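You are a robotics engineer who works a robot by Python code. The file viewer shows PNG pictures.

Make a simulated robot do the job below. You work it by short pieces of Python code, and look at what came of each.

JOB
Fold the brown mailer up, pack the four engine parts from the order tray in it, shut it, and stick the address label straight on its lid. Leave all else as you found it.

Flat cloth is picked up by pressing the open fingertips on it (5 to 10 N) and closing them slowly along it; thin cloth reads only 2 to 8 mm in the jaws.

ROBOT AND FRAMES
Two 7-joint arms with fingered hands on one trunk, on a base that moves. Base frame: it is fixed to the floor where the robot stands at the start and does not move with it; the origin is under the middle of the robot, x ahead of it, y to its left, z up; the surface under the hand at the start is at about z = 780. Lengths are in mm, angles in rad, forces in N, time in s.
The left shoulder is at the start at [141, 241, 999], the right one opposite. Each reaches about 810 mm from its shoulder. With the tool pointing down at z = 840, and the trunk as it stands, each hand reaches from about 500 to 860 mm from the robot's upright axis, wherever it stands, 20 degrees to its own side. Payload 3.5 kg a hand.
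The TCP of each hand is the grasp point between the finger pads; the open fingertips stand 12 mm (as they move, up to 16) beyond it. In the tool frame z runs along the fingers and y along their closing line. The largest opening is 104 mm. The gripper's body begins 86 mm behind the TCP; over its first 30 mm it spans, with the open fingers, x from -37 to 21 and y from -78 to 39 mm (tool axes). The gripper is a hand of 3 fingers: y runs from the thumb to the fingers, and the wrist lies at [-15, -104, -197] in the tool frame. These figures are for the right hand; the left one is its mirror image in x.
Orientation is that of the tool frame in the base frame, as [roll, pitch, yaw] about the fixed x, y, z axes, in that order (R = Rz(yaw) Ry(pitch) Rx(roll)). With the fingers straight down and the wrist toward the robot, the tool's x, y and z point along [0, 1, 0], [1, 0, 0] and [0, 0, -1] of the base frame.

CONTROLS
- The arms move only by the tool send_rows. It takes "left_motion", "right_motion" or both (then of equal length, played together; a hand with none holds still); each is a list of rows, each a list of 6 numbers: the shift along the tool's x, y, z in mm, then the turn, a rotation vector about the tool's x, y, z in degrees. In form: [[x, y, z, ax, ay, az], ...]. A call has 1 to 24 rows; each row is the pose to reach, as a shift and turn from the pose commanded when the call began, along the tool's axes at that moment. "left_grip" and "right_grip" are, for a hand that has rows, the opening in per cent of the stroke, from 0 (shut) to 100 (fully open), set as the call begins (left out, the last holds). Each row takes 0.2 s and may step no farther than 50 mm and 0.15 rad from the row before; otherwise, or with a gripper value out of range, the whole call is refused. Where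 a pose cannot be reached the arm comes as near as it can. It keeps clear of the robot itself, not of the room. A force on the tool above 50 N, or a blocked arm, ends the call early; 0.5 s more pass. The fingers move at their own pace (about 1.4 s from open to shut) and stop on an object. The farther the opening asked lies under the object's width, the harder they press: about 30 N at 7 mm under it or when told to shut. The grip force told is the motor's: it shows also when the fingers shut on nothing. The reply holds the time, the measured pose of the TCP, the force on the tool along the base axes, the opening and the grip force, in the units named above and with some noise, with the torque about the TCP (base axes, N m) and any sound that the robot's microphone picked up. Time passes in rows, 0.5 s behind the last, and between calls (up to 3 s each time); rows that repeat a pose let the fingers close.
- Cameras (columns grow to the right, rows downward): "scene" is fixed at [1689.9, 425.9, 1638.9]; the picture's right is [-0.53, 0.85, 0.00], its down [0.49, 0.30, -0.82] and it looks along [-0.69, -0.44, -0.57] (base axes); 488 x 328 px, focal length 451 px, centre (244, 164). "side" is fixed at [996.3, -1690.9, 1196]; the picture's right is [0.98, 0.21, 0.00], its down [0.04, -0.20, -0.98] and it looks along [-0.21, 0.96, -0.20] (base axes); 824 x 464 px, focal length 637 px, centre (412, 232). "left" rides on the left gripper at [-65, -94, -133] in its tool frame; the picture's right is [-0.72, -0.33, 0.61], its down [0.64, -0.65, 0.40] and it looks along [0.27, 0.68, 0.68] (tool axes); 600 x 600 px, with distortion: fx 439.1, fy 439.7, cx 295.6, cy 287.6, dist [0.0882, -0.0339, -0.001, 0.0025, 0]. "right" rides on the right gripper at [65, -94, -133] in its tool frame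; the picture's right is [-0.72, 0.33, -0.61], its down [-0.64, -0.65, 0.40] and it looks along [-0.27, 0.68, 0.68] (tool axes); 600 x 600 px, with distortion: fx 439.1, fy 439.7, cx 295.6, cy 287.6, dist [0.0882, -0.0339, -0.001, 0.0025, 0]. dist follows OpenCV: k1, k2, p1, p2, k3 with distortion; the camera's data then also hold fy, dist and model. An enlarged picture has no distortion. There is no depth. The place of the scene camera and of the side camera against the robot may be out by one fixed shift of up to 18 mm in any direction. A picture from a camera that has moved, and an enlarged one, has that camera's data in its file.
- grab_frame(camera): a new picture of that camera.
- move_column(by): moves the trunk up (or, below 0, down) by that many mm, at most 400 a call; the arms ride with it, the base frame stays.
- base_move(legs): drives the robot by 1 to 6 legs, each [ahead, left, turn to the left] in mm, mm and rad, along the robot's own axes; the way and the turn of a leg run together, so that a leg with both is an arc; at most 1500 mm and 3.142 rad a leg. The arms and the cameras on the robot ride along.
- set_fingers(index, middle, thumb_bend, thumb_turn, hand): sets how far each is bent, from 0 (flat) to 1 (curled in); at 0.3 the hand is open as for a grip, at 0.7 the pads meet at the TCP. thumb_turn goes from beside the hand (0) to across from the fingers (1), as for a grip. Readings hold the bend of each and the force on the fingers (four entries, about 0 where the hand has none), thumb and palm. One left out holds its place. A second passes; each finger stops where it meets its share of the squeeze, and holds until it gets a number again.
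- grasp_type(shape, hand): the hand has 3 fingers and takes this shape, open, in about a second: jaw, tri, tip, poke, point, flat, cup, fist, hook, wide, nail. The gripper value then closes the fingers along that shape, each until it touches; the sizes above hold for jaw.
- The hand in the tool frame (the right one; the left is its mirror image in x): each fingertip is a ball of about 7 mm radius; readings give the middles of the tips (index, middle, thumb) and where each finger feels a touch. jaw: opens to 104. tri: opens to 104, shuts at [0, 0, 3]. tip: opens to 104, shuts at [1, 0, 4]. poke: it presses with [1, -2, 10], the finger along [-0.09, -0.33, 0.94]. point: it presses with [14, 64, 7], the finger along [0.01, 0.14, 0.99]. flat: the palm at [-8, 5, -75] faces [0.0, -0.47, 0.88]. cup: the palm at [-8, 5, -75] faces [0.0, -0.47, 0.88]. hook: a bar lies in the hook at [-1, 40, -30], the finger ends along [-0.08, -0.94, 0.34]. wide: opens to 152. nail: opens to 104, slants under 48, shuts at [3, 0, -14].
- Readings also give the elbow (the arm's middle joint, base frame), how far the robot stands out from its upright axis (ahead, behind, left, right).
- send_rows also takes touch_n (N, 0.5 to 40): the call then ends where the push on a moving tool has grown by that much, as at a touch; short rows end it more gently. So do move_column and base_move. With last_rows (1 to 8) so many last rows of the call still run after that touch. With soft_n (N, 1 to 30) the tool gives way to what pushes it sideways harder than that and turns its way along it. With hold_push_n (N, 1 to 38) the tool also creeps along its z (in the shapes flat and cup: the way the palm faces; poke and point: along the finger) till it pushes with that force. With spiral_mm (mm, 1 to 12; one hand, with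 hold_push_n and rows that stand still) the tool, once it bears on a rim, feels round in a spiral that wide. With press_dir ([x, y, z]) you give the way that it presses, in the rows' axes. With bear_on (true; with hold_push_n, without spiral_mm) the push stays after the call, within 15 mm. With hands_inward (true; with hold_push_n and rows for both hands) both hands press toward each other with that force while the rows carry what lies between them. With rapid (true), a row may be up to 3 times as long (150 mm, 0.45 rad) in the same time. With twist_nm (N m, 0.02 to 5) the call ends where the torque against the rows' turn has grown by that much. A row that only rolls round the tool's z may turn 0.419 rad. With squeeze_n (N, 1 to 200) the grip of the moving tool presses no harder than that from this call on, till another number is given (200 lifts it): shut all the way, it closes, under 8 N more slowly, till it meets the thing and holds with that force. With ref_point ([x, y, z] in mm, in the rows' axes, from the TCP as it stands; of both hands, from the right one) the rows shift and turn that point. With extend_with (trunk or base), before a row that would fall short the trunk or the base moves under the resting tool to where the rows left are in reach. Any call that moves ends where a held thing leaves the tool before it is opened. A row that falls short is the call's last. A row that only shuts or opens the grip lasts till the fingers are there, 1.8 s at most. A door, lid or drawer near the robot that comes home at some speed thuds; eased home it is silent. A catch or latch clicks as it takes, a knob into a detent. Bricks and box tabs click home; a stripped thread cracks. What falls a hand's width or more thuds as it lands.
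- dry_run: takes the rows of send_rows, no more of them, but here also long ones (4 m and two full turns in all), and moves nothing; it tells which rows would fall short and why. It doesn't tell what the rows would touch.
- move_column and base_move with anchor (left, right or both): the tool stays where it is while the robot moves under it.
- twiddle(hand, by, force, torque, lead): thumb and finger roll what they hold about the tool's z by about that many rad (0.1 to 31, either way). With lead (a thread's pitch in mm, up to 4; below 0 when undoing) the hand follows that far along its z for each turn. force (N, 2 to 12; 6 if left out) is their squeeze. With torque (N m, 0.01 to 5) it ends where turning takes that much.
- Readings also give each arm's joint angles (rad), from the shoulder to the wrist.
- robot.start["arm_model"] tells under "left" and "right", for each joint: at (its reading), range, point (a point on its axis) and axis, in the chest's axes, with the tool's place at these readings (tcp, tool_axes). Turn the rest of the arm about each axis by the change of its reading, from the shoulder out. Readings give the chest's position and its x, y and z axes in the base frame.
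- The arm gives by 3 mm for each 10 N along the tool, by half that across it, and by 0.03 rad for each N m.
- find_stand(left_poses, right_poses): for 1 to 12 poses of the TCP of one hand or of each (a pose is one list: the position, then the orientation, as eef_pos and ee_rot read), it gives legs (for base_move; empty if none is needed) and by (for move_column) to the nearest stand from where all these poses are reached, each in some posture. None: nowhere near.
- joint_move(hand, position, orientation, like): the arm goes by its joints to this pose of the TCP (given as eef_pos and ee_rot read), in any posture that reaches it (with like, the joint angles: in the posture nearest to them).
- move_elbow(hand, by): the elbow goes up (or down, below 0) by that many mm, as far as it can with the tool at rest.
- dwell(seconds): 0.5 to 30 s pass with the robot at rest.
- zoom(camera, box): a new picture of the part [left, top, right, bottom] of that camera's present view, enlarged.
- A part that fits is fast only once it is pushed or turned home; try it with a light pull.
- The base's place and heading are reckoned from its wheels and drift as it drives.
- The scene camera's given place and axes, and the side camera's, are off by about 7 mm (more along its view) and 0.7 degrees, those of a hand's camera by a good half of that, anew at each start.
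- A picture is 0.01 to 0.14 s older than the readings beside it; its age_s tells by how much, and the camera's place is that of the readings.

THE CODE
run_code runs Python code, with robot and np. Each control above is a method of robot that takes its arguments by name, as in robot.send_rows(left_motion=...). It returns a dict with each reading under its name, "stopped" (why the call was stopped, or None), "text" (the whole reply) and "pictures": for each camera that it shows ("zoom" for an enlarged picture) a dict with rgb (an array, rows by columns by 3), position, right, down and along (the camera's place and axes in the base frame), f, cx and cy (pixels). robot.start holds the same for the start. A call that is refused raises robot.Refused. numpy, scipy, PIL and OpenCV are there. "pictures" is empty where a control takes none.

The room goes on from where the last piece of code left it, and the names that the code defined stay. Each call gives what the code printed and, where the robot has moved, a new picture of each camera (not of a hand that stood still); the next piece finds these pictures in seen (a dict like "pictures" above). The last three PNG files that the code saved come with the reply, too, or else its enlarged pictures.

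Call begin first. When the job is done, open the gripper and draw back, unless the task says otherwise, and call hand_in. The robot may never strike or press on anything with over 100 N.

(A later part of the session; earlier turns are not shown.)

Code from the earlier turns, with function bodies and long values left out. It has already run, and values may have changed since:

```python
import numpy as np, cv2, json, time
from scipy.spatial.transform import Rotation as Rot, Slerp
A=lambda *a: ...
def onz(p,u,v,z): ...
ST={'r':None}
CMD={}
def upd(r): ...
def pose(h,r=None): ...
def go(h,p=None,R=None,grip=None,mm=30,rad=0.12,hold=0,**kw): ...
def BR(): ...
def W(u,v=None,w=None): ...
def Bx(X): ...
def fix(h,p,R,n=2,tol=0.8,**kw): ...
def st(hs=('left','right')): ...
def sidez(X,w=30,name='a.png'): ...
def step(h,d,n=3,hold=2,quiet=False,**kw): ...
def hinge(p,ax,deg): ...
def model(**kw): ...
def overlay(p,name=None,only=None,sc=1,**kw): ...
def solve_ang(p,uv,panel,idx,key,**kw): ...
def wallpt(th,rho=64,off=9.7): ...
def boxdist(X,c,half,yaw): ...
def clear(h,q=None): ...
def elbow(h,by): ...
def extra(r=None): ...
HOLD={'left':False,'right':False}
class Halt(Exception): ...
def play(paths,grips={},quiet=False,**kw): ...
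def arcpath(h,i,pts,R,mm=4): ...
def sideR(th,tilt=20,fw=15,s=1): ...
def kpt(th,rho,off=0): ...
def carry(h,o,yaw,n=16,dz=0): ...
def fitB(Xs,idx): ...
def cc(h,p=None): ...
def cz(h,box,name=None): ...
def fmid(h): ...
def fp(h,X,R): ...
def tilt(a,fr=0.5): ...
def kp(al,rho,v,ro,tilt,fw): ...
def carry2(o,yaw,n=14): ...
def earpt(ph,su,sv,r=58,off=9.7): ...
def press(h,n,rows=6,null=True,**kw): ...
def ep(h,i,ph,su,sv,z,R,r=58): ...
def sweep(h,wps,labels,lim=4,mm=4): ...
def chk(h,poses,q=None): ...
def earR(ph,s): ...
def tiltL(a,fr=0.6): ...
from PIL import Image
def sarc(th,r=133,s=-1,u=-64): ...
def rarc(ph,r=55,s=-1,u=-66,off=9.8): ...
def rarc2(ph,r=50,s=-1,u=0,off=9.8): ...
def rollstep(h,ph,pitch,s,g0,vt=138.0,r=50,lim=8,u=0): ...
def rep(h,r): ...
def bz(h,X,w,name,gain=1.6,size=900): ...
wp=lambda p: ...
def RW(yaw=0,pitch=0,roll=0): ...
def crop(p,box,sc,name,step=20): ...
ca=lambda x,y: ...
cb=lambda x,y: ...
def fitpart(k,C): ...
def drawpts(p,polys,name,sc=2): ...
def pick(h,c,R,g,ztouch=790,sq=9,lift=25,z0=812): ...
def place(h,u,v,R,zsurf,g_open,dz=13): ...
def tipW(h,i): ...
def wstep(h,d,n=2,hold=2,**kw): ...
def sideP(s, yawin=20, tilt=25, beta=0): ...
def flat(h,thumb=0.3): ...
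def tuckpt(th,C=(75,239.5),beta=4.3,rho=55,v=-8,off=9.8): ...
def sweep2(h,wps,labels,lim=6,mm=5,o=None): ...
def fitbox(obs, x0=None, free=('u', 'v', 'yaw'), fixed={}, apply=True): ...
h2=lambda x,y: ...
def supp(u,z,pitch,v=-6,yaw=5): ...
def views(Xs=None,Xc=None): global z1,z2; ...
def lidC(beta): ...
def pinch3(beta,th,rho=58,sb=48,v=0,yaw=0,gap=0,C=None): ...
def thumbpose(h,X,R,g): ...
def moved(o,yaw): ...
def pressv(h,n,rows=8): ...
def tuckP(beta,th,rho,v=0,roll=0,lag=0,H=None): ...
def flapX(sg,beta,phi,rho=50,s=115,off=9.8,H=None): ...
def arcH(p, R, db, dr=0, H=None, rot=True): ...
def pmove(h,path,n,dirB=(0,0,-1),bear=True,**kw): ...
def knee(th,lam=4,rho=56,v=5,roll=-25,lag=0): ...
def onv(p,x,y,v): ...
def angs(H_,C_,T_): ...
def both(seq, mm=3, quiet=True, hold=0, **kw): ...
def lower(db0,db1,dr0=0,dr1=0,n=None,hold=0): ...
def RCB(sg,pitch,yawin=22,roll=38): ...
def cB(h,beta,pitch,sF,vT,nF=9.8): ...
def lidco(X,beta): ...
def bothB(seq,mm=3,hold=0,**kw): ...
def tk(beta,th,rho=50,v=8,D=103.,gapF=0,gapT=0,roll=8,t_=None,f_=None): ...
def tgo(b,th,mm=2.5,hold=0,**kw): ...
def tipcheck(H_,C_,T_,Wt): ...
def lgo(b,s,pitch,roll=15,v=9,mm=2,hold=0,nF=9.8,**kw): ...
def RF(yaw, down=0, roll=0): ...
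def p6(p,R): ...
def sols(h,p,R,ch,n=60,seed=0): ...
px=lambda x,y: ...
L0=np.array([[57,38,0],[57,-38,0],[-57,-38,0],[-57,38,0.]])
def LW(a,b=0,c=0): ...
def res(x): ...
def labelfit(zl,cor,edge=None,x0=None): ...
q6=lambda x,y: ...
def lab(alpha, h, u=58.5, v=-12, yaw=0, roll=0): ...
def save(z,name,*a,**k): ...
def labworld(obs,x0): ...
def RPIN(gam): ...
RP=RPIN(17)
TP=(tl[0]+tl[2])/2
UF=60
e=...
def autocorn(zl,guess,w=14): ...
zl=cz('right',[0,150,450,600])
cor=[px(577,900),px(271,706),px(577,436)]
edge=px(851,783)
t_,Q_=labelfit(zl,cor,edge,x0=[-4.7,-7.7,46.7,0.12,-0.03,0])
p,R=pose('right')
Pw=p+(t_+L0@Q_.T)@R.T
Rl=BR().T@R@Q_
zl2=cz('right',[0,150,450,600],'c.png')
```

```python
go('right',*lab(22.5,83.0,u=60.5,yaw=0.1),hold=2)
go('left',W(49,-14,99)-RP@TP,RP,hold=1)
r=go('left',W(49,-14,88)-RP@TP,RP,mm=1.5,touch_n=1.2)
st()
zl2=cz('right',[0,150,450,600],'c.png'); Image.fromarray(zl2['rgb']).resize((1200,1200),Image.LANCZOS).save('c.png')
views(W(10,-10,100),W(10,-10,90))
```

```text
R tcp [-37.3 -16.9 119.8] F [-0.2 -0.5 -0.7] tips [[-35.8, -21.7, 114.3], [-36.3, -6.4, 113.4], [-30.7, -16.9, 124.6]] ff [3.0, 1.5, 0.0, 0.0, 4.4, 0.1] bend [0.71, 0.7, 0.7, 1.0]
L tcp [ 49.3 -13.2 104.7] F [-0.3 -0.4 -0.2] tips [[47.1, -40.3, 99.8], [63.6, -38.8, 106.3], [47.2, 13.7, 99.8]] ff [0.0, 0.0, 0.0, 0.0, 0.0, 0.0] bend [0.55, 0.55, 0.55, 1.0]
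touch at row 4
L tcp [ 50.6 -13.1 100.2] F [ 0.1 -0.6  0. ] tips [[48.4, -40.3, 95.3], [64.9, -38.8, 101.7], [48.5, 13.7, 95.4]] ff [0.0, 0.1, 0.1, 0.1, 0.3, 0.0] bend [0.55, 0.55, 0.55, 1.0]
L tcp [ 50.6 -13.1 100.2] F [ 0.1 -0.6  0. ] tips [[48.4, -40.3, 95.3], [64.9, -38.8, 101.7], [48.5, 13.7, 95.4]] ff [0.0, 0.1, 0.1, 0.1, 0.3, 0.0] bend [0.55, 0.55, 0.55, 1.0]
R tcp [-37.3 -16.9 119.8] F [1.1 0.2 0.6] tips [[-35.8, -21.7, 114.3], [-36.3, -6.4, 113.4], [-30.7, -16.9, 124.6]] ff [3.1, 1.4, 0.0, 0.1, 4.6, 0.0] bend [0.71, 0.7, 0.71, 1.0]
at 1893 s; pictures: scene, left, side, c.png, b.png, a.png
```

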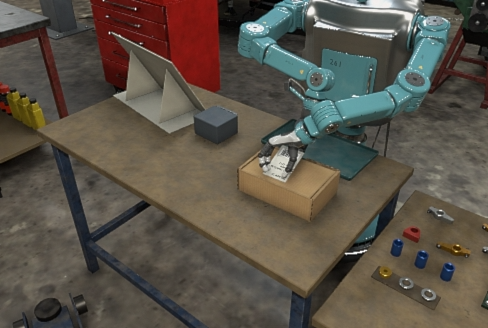

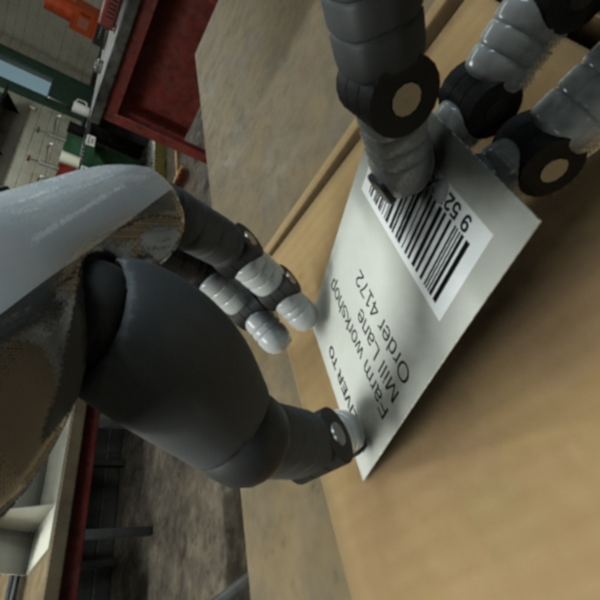

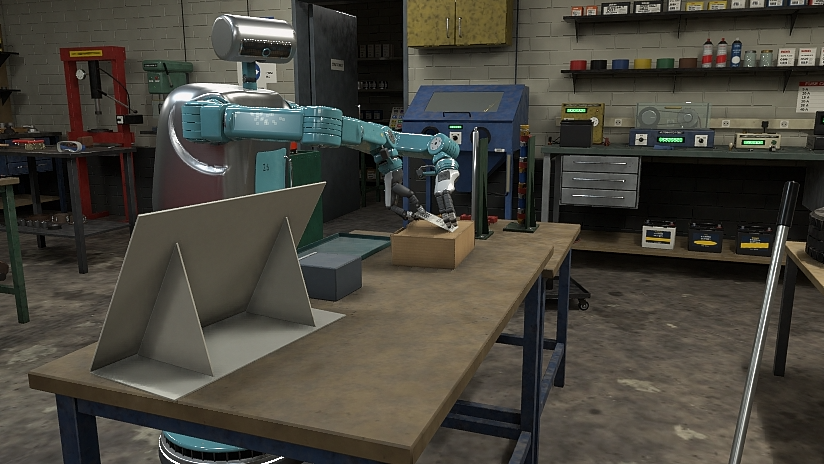

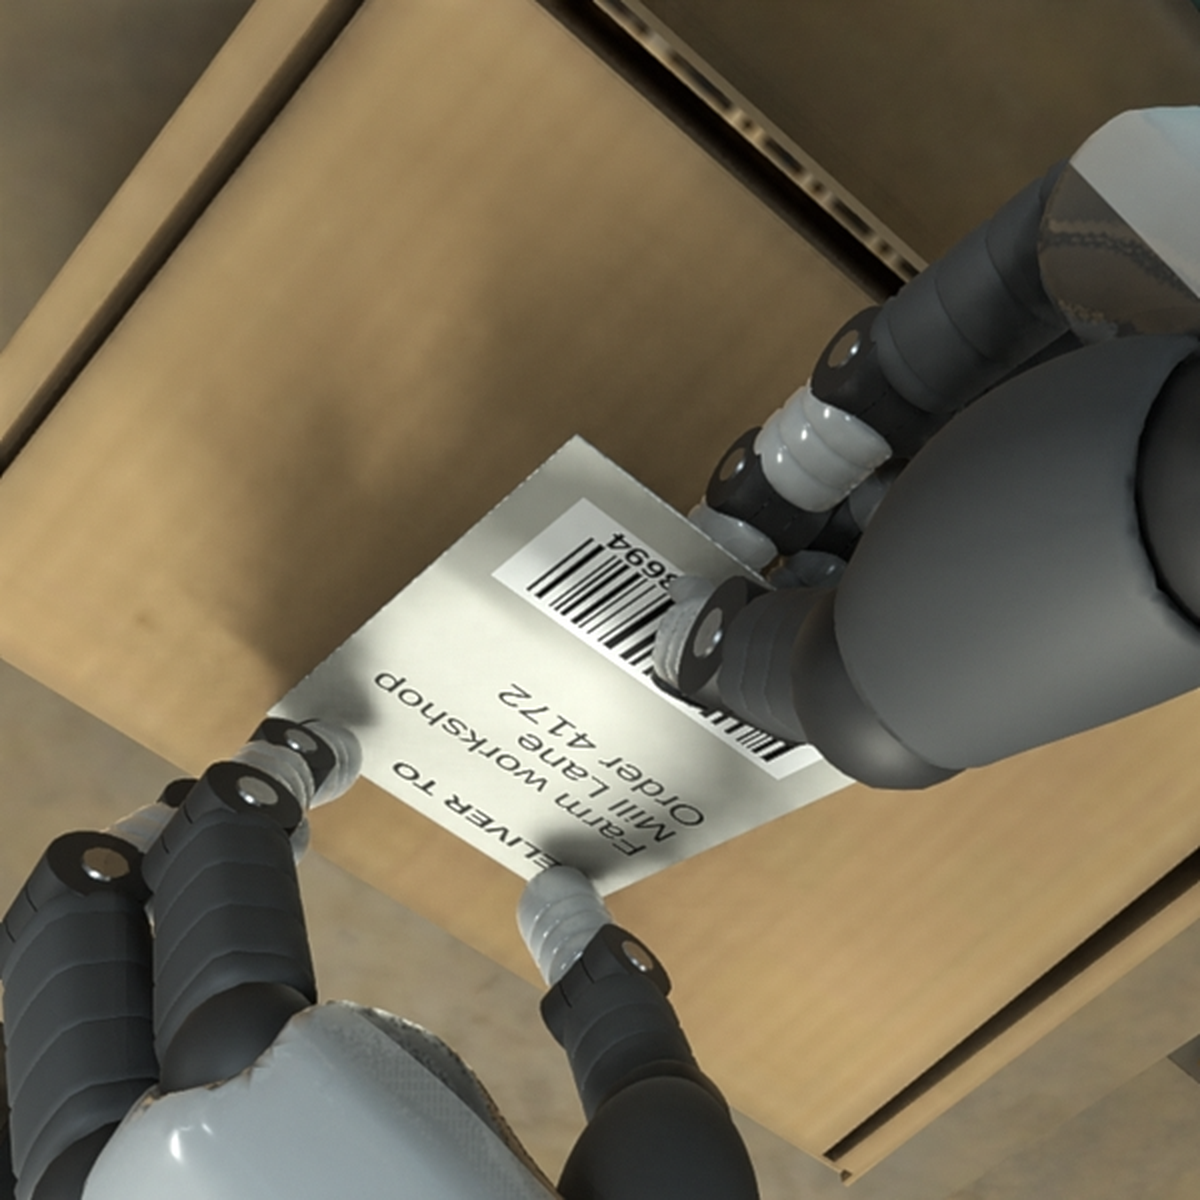

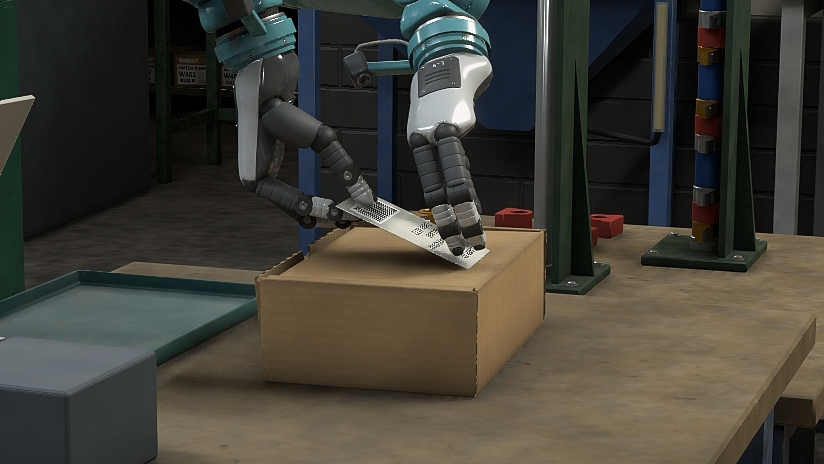

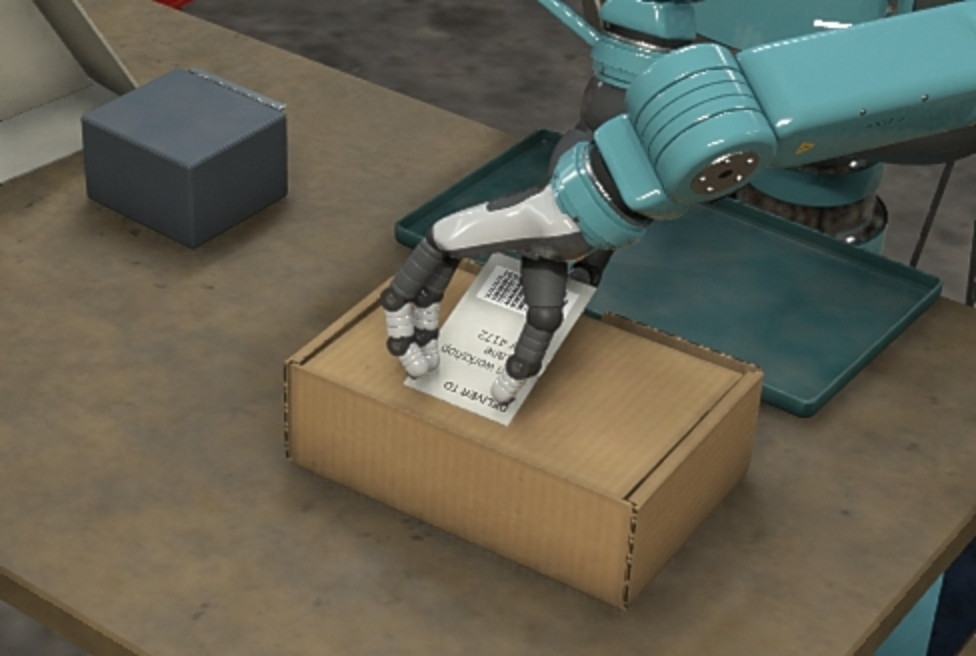

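```python
r=pressv('left',3,rows=8)
print(r['text'][:600])
st()
zl2=cz('right',[0,150,450,600],'c.png'); Image.fromarray(zl2['rgb']).resize((1200,1200),Image.LANCZOS).save('c.png')
views(W(10,-10,100),W(10,-10,90))
```

```text
L tcp [ 51.1 -14.2 100.4] F [1.  0.2 3.1] tips [[48.8, -41.3, 95.4], [65.2, -39.9, 102.0], [48.8, 13.7, 96.2]] ff [0.1, 0.1, 0.1, 0.0, 3.1, 0.0] bend [0.55, 0.55, 0.55, 1.0]
time: 1894.7
left_eef_pos: [743.4, -39.0, 880.4]
left_ee_rot: [3.069, -0.295, 0.015]
left_force: [1.0, 0.1, 3.1]
left_mean force: [0.35, -0.19, 2.7]
left_still pressing with: 3
left_ft_torque: [0.09, -0.04, -0.09]
left_width: 38.0
left_finger_force: 0.1
left_shape: jaw
left_bend: [0.55, 0.55, 0.55, 1.0]
left_finger forces: [0.1, 0.1, 0.1, 0.0, 3.1, 0.0]
left_fingertips: [[-6.6, 26.4, 5.1], [11.1, 27.0, 3.7], [-0.3, -28.2, 2.3]]
left_touch: [-, -, [-2.8, -31.1, 11.1]]
left_joint angles: [1.491, 0.14, -1.311, 0.82, 1.717, -0.935, -1.166]
left_elbow: [464.1, 229.8, 1078.6]
right_eef_pos: [655.1, 
L tcp [ 51.1 -14.2 100.4] F [1.  0.2 3.1] tips [[48.8, -41.3, 95.4], [65.2, -39.9, 102.0], [48.8, 13.7, 96.2]] ff [0.1, 0.1, 0.1, 0.0, 3.1, 0.0] bend [0.55, 0.55, 0.55, 1.0]
R tcp [-37.4 -17.  119.8] F [-0.5 -0.4 -0.6] tips [[-36.3, -23.0, 113.5], [-37.0, -6.3, 114.1], [-31.8, -18.4, 124.7]] ff [2.4, 2.3, 0.0, 0.1, 4.3, 0.0] bend [0.7, 0.71, 0.71, 1.0]
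at 1895 s; pictures: scene, side, c.png, b.png, a.png
```

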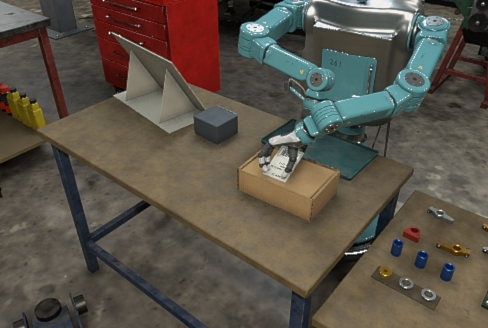

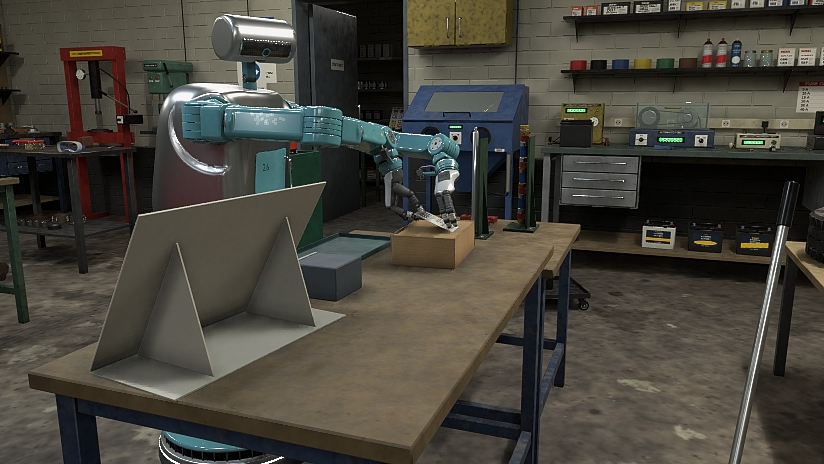

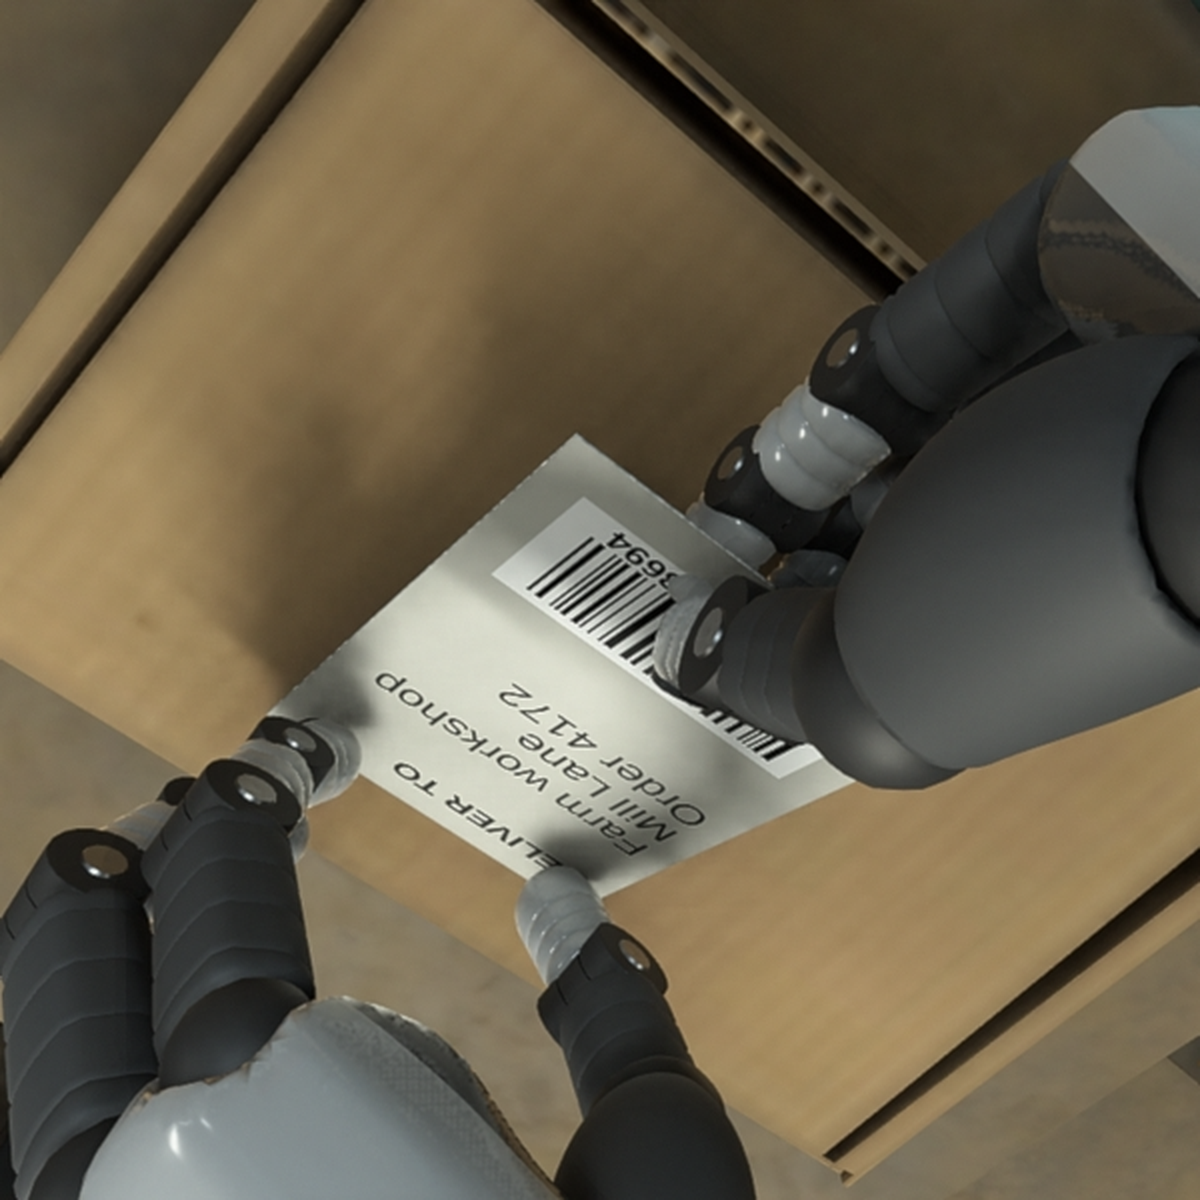

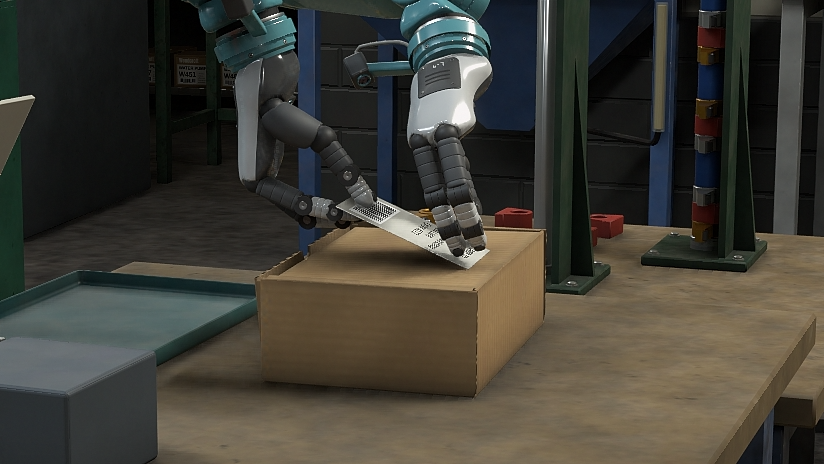

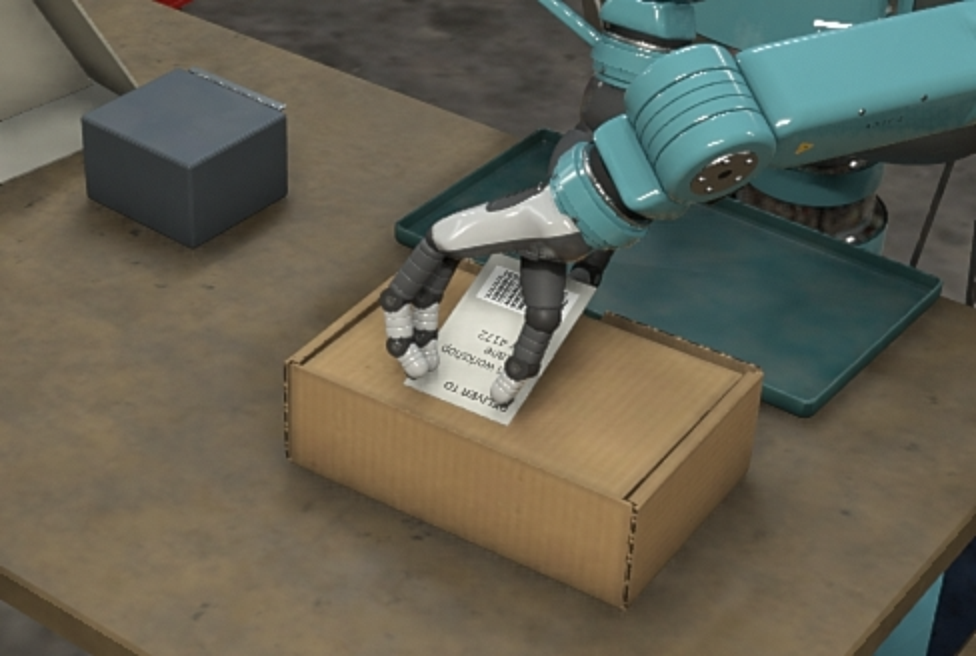

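```python
def rollpin(deg,n=3,axis=(1,0,0),rows=8):
    p,R=pose('left'); rv=R.T@(BR()@A(axis))*deg; ref=A(ST['r']['left_fingertips'][2]); dz=R.T@A(0,0,-1)
    rw=[[0,0,0]+[float(x) for x in rv*min(1,(i+1)/4)] for i in range(rows)]
    r=upd(robot.send_rows(left_motion=rw,hold_push_n=n,bear_on=True,press_dir=[float(x) for x in dz],ref_point=[float(x) for x in ref])); CMD.pop('left',None); extra(r); st(); return r
r=rollpin(2.2,3.5)
```

```text
L tcp [ 50.7 -13.7  99.9] F [ 0.9 -0.4  4.7] tips [[48.5, -41.7, 95.2], [65.1, -39.4, 100.5], [48.3, 14.3, 96.7]] ff [0.0, 0.0, 0.1, 0.1, 3.9, 0.0] bend [0.55, 0.55, 0.55, 1.0]
R tcp [-37.7 -17.  119.9] F [-0.9  0.3  0.6] tips [[-36.6, -23.0, 113.6], [-37.3, -6.3, 114.2], [-32.1, -18.4, 124.8]] ff [2.5, 2.3, 0.0, 0.1, 4.3, 0.1] bend [0.7, 0.71, 0.71, 1.0]
at 1897 s; pictures: scene, side
```

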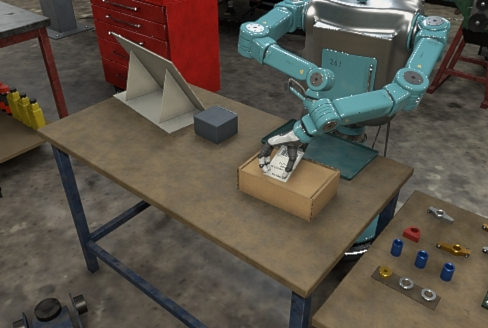

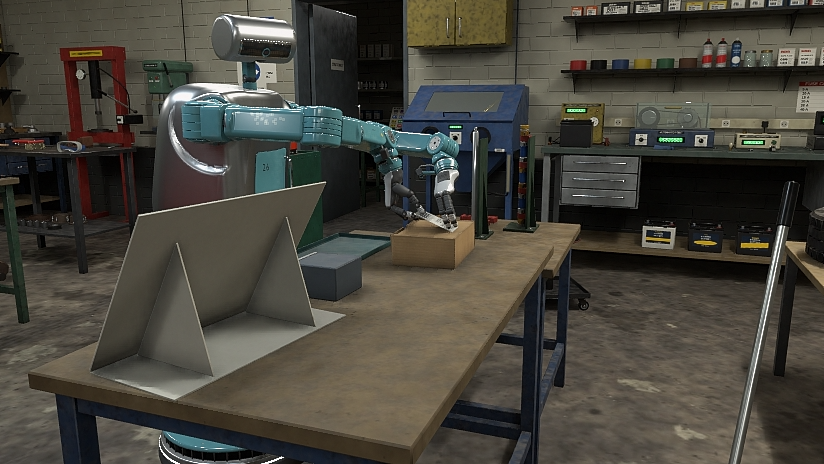

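```python
for k in range(3):
    r=rollpin(1.2,3.5,rows=6)
    ff=r['left_finger forces']
    if ff[0]>0.8: break
print(r['left_touch'],r['left_fingertips'])
zl2=cz('right',[0,150,450,600],'c.png'); Image.fromarray(zl2['rgb']).resize((1200,1200),Image.LANCZOS).save('c.png')
```

```text
L tcp [ 50.5 -13.9  99.9] F [ 0.4 -0.3  3.1] tips [[48.4, -41.7, 94.7], [64.9, -39.5, 100.0], [48.1, 14.2, 97.2]] ff [3.0, 0.0, 0.1, 0.1, 0.0, 0.0] bend [0.55, 0.55, 0.55, 1.0]
R tcp [-37.6 -16.9 120. ] F [-1.   0.  -0.4] tips [[-36.5, -22.9, 113.7], [-37.3, -6.2, 114.3], [-32.0, -18.3, 124.9]] ff [2.5, 2.3, 0.0, 0.0, 4.4, 0.0] bend [0.7, 0.71, 0.71, 1.0]
[[-8.4, 27.6, 12.9], None, None] [[-6.4, 27.4, 3.9], [11.1, 27.0, 3.7], [-0.3, -28.2, 2.3]]
at 1898 s; pictures: scene, side, c.png
```

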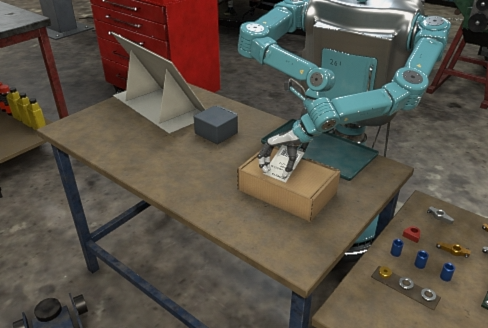

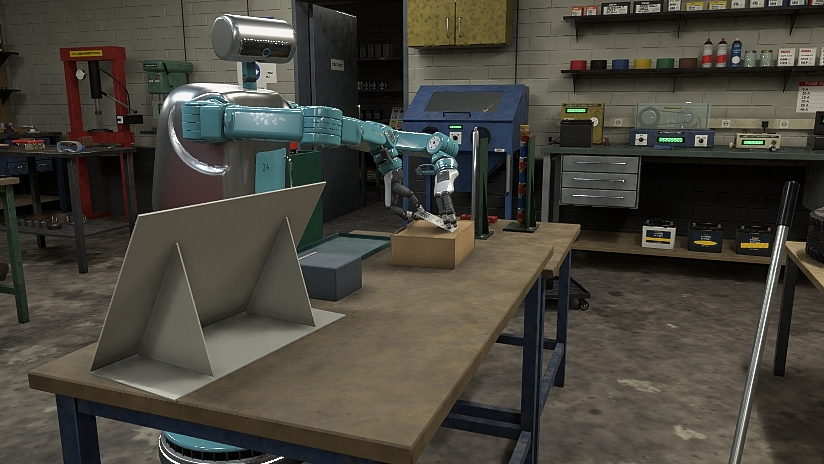

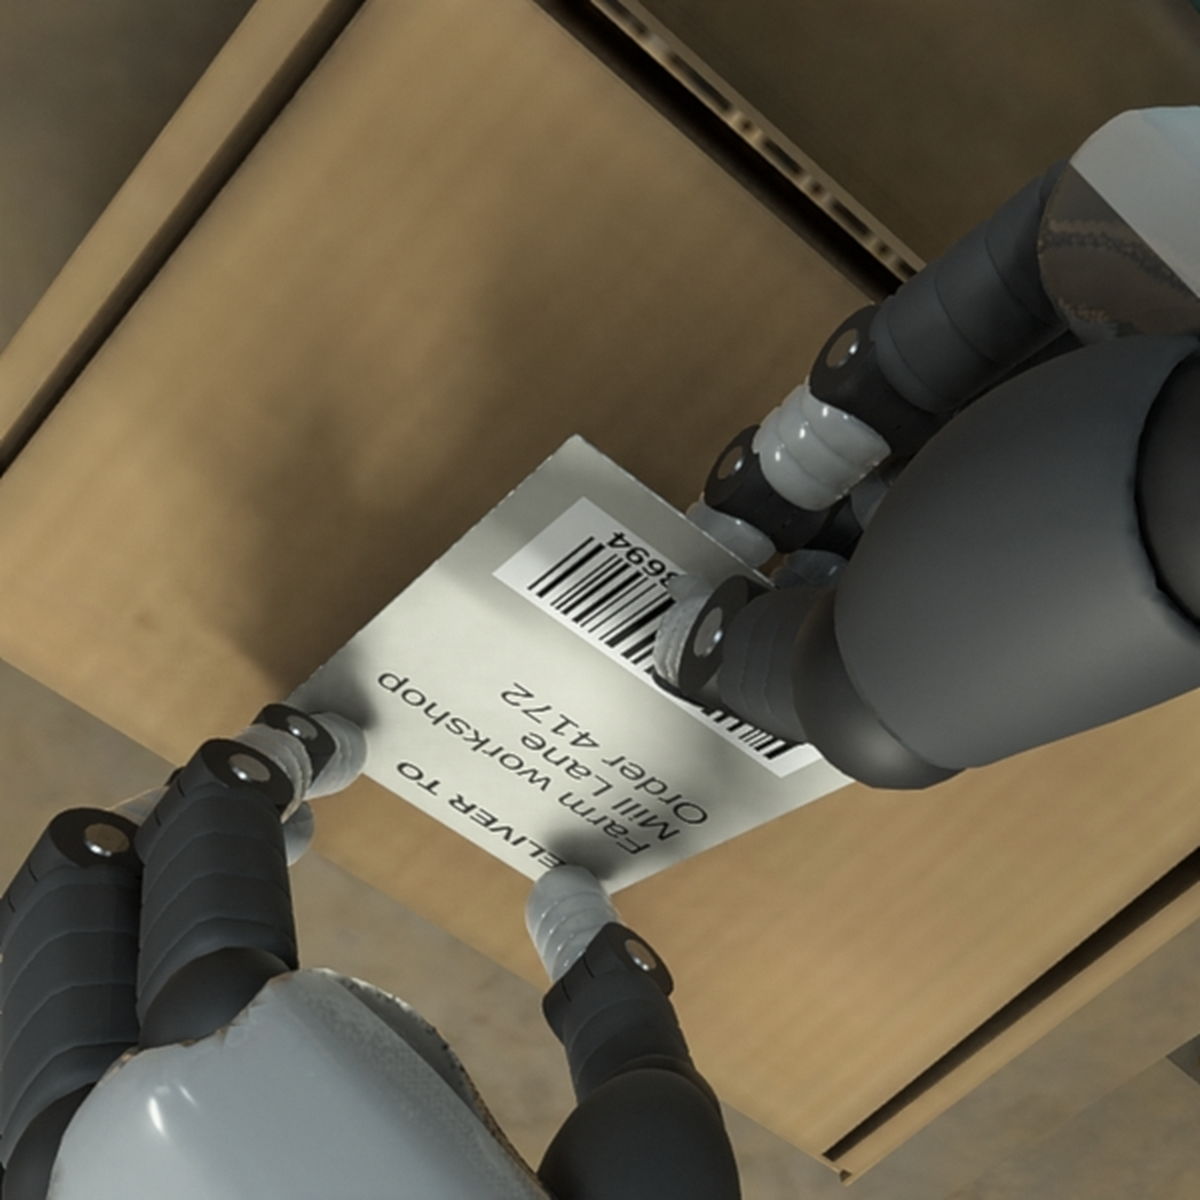

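```python
for k in range(4):
    ff=ST['r']['left_finger forces']
    if min(ff[0],ff[4])>0.9: break
    r=rollpin(-0.5 if ff[0]>ff[4] else 0.3,4,rows=6)
print(r['left_touch'],r['left_fingertips'])
```

```text
L tcp [ 50.9 -13.7 100. ] F [2.1 0.  5. ] tips [[48.9, -41.6, 95.1], [65.4, -39.3, 100.4], [48.4, 14.3, 97.0]] ff [5.2, 0.0, 0.0, 0.0, 0.0, 0.0] bend [0.55, 0.55, 0.55, 1.0]
R tcp [-37.5 -15.8 120. ] F [-1.4  1.  -0.8] tips [[-36.3, -21.0, 114.6], [-35.9, -4.9, 113.5], [-31.9, -17.2, 124.9]] ff [3.3, 2.0, 0.1, 0.0, 4.5, 0.0] bend [0.7, 0.71, 0.71, 1.0]
L tcp [ 50.3 -14.4  98.8] F [1.4 0.1 3.6] tips [[48.0, -42.3, 94.1], [64.5, -40.1, 99.4], [48.0, 13.6, 95.6]] ff [3.2, 0.1, 0.0, 0.0, 0.7, 0.0] bend [0.55, 0.55, 0.55, 1.0]
R tcp [-37.3 -15.8 120.2] F [-2.6 -0.1  0.9] tips [[-36.1, -21.0, 114.8], [-35.7, -4.9, 113.7], [-31.9, -15.9, 125.0]] ff [3.2, 2.0, 0.0, 0.1, 4.6, 0.0] bend [0.7, 0.71, 0.71, 1.0]
L tcp [ 50.6 -14.2  98.9] F [2.9 1.1 3.8] tips [[48.4, -42.2, 94.3], [64.9, -39.9, 99.6], [48.1, 13.7, 95.5]] ff [2.3, 0.0, 0.0, 0.0, 1.7, 0.1] bend [0.55, 0.55, 0.55, 1.0]
R tcp [-37.6 -15.9 120.2] F [-1.9  0.1 -0.3] tips [[-36.4, -21.1, 114.8], [-36.0, -5.0, 113.7], [-32.1, -16.0, 125.0]] ff [3.1, 1.6, 0.1, 0.0, 4.3, 0.1] bend [0.7, 0.71, 0.7, 1.0]
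[[-10.6, 27.9, 12.1], None, [-3.6, -31.8, 12.0]] [[-6.4, 27.4, 3.9], [11.1, 27.0, 3.7], [-0.3, -28.2, 2.3]]
at 1903 s; pictures: scene, side
```

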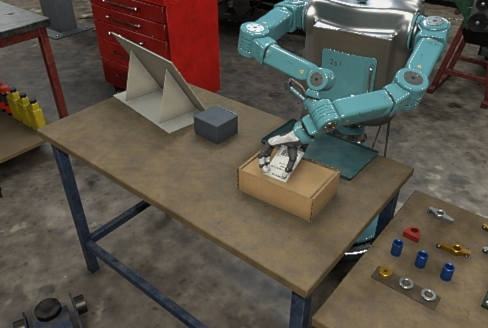

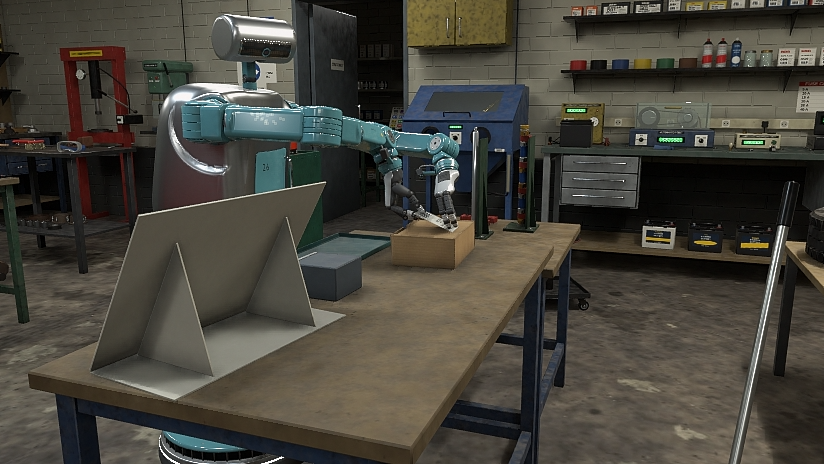

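```python
zl2=cz('right',[0,150,450,600],'d.png'); Image.fromarray(zl2['rgb']).resize((1200,1200),Image.LANCZOS).save('d.png')
HOLD['right']=False
r=upd(robot.send_rows(right_motion=[[0]*6]*4,right_grip=8,squeeze_n=200)); CMD.pop('right',None); extra(r); st()
zl3=cz('right',[0,150,450,600],'c.png'); Image.fromarray(zl3['rgb']).resize((1200,1200),Image.LANCZOS).save('c.png')
z2=sidez(W(10,-10,100),120,'b.png')
```

```text
L tcp [ 50.3 -14.1  98.3] F [0.3 0.2 4.6] tips [[48.0, -42.0, 93.7], [64.6, -39.8, 99.0], [48.8, 13.3, 95.2]] ff [0.0, 0.1, 0.0, 0.0, 4.2, 0.0] bend [0.55, 0.55, 0.55, 1.0]
R tcp [-37.  -15.9 120. ] F [ 0.8  0.1 -0.8] tips [[-38.6, -21.6, 109.7], [-39.1, -4.7, 109.3], [-27.9, -17.0, 128.7]] ff [0.4, 0.0, 0.0, 0.0, 0.0, 0.0] bend [0.68, 0.67, 0.67, 1.0]
at 1905 s; pictures: scene, right, side, d.png, c.png, b.png
```

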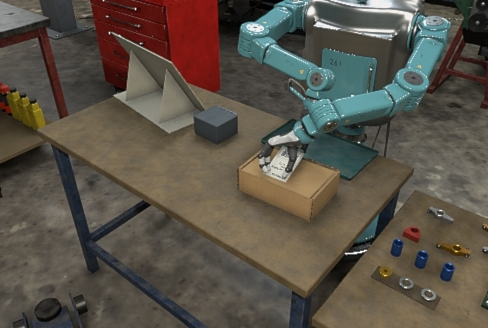

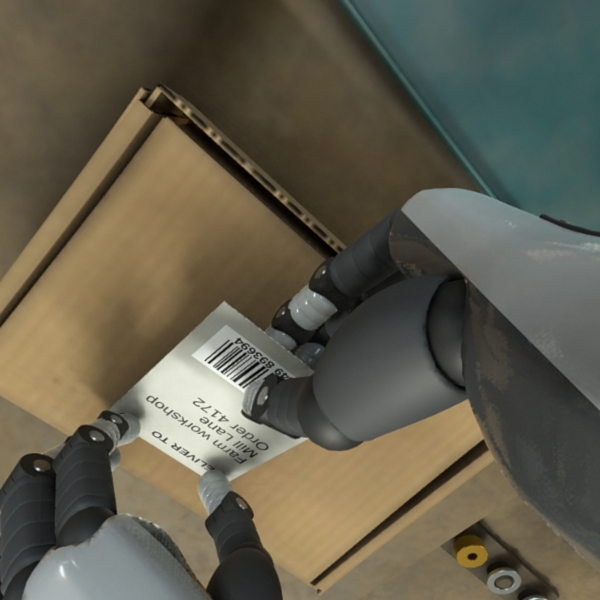

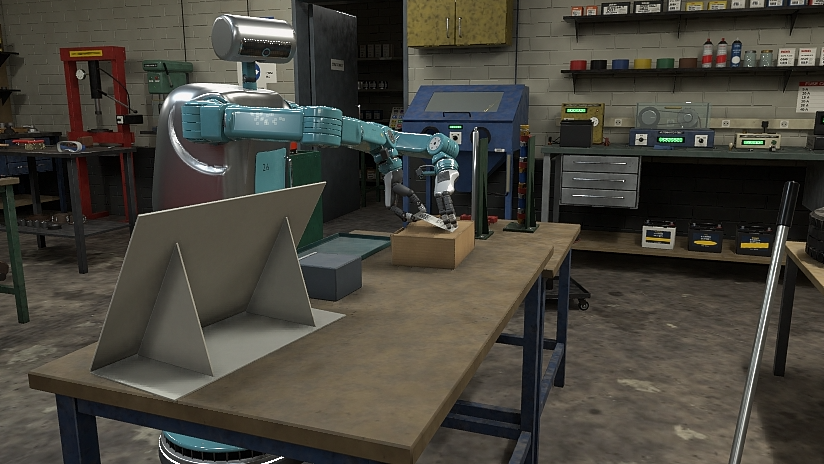

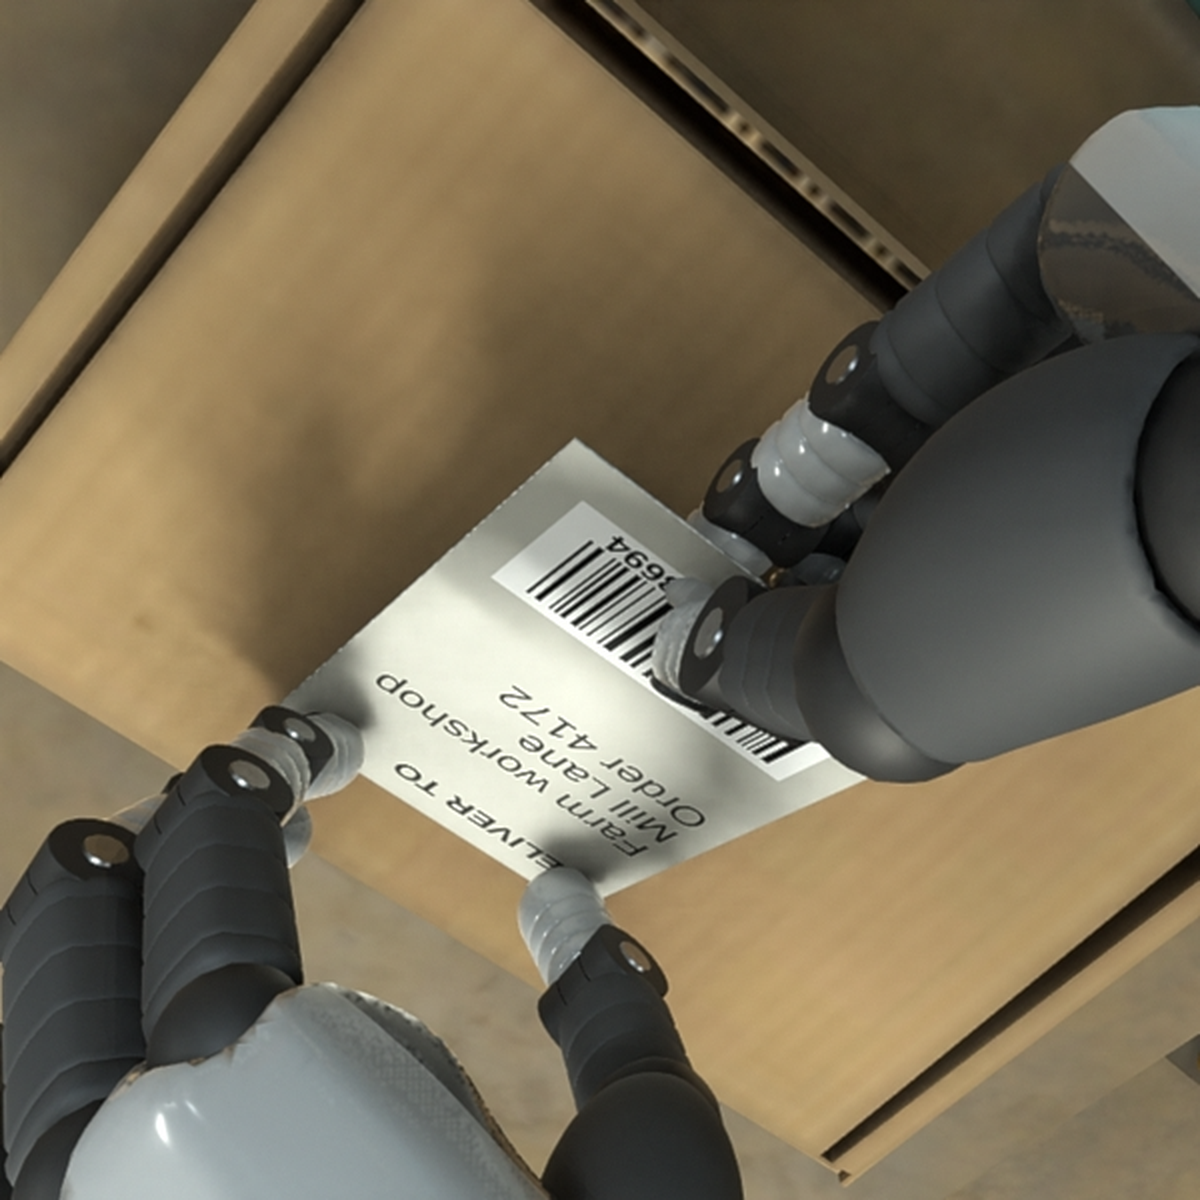

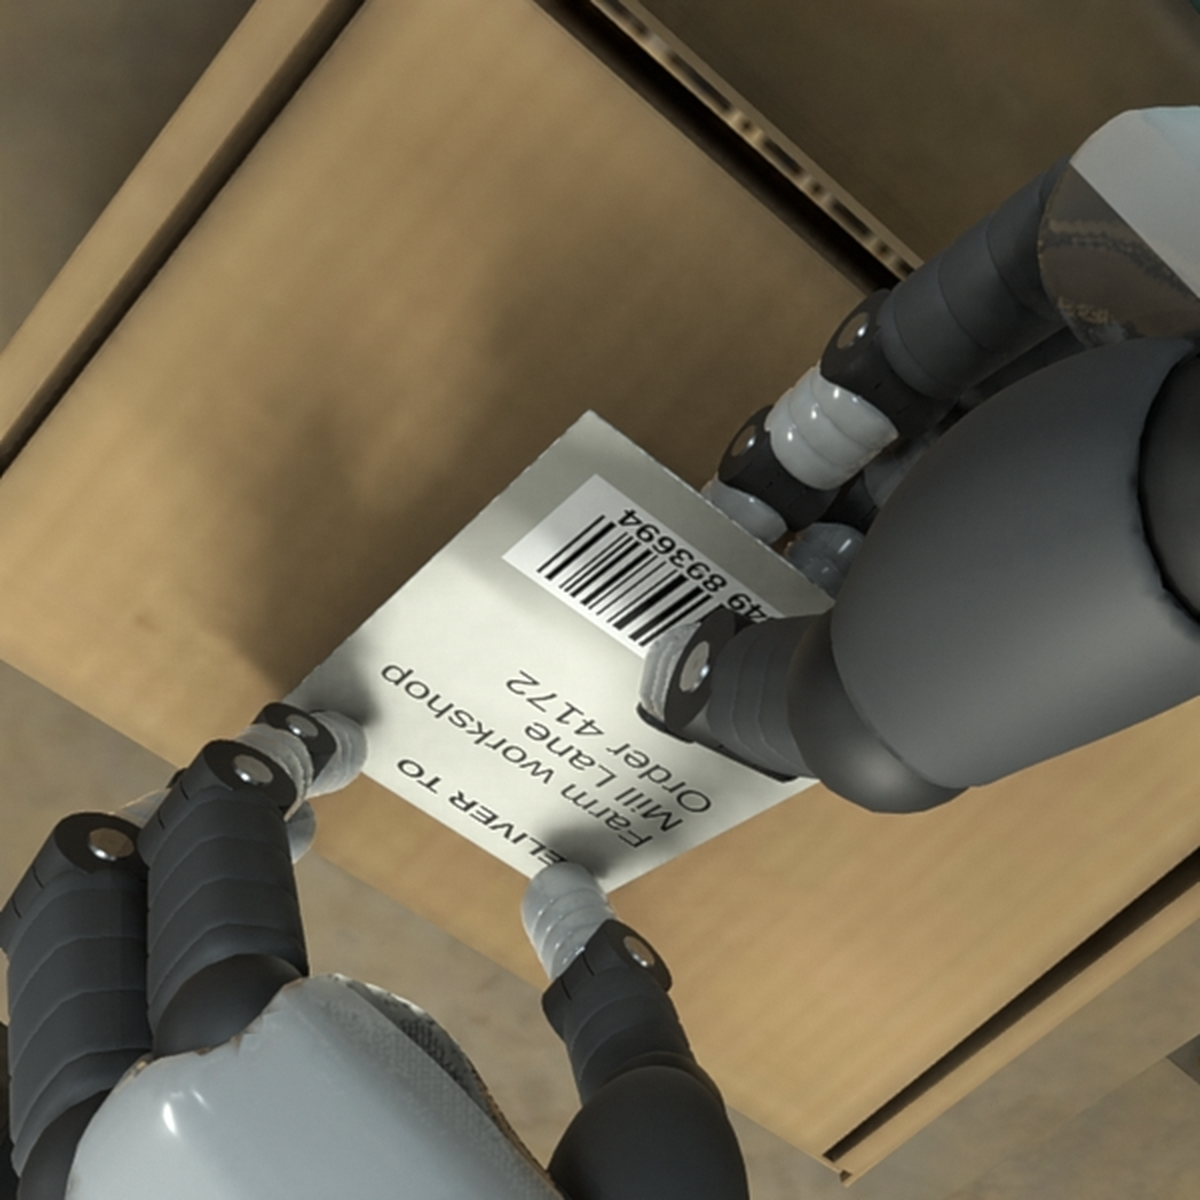

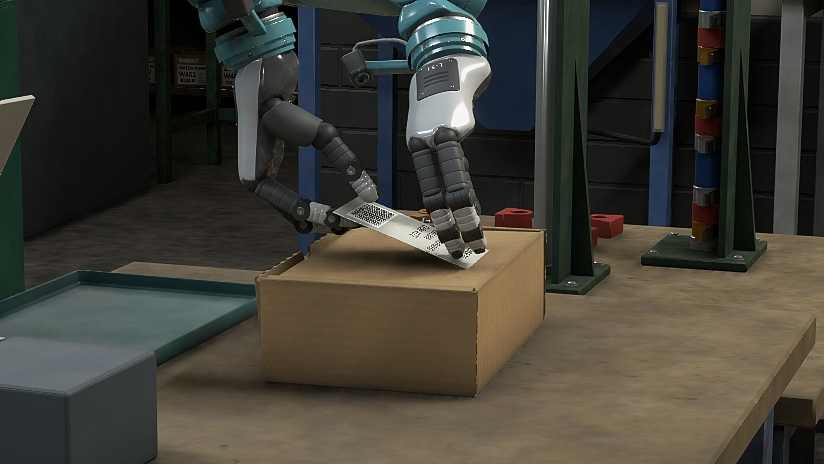

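```python
for k in range(4):
    ff=ST['r']['left_finger forces']
    if min(ff[0],ff[4])>0.9: break
    r=rollpin(-0.2 if ff[0]>ff[4] else 0.3,4.5,rows=6)
r=step('right',(-9,0,0),n=5,hold=1); st(('left',))
zl3=cz('right',[0,150,450,600],'c.png'); Image.fromarray(zl3['rgb']).resize((1200,1200),Image.LANCZOS).save('c.png')
z2=sidez(W(10,-10,100),120,'b.png')
```

```text
L tcp [ 49.8 -13.6  98.9] F [0.9 0.3 4.7] tips [[47.6, -41.6, 94.3], [64.1, -39.3, 99.6], [50.2, 13.9, 95.1]] ff [0.3, 0.1, 0.0, 0.0, 3.6, 0.0] bend [0.55, 0.55, 0.57, 1.0]
R tcp [-37.  -16.  119.9] F [-0.6 -0.7 -0.2] tips [[-38.6, -21.7, 109.6], [-39.1, -4.8, 109.2], [-27.9, -17.1, 128.6]] ff [0.5, 0.0, 0.0, 0.1, 0.0, 0.1] bend [0.67, 0.67, 0.67, 1.0]
L tcp [ 50.2 -13.7  98.9] F [2.6 0.2 5.4] tips [[48.0, -41.6, 94.2], [64.5, -39.4, 99.4], [47.6, 13.3, 95.6]] ff [3.2, 0.0, 0.1, 0.0, 2.2, 0.0] bend [0.55, 0.55, 0.52, 1.0]
R tcp [-37.  -16.  119.9] F [-0.5 -0.  -1.3] tips [[-38.6, -21.7, 109.6], [-39.1, -4.8, 109.2], [-27.9, -17.1, 128.6]] ff [0.7, 0.0, 0.0, 0.0, 0.0, 0.0] bend [0.67, 0.67, 0.67, 1.0]
R tcp [-46.8 -16.7 119.3] F [-0.1  0.4  0. ] tips [[-48.4, -22.5, 109.0], [-48.9, -5.6, 108.6], [-37.7, -17.9, 128.0]] ff [0.4, 0.1, 0.0, 0.1, 0.0, 0.1] bend [0.67, 0.67, 0.68, 1.0]
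L tcp [ 50.4 -14.2  96.6] F [0.1 0.1 3.8] tips [[48.1, -42.1, 91.9], [64.7, -39.9, 97.1], [48.3, 12.5, 92.8]] ff [3.4, 0.0, 0.0, 0.0, 0.3, 0.0] bend [0.55, 0.55, 0.55, 1.0]
at 1910 s; pictures: scene, right, side, c.png, b.png
```

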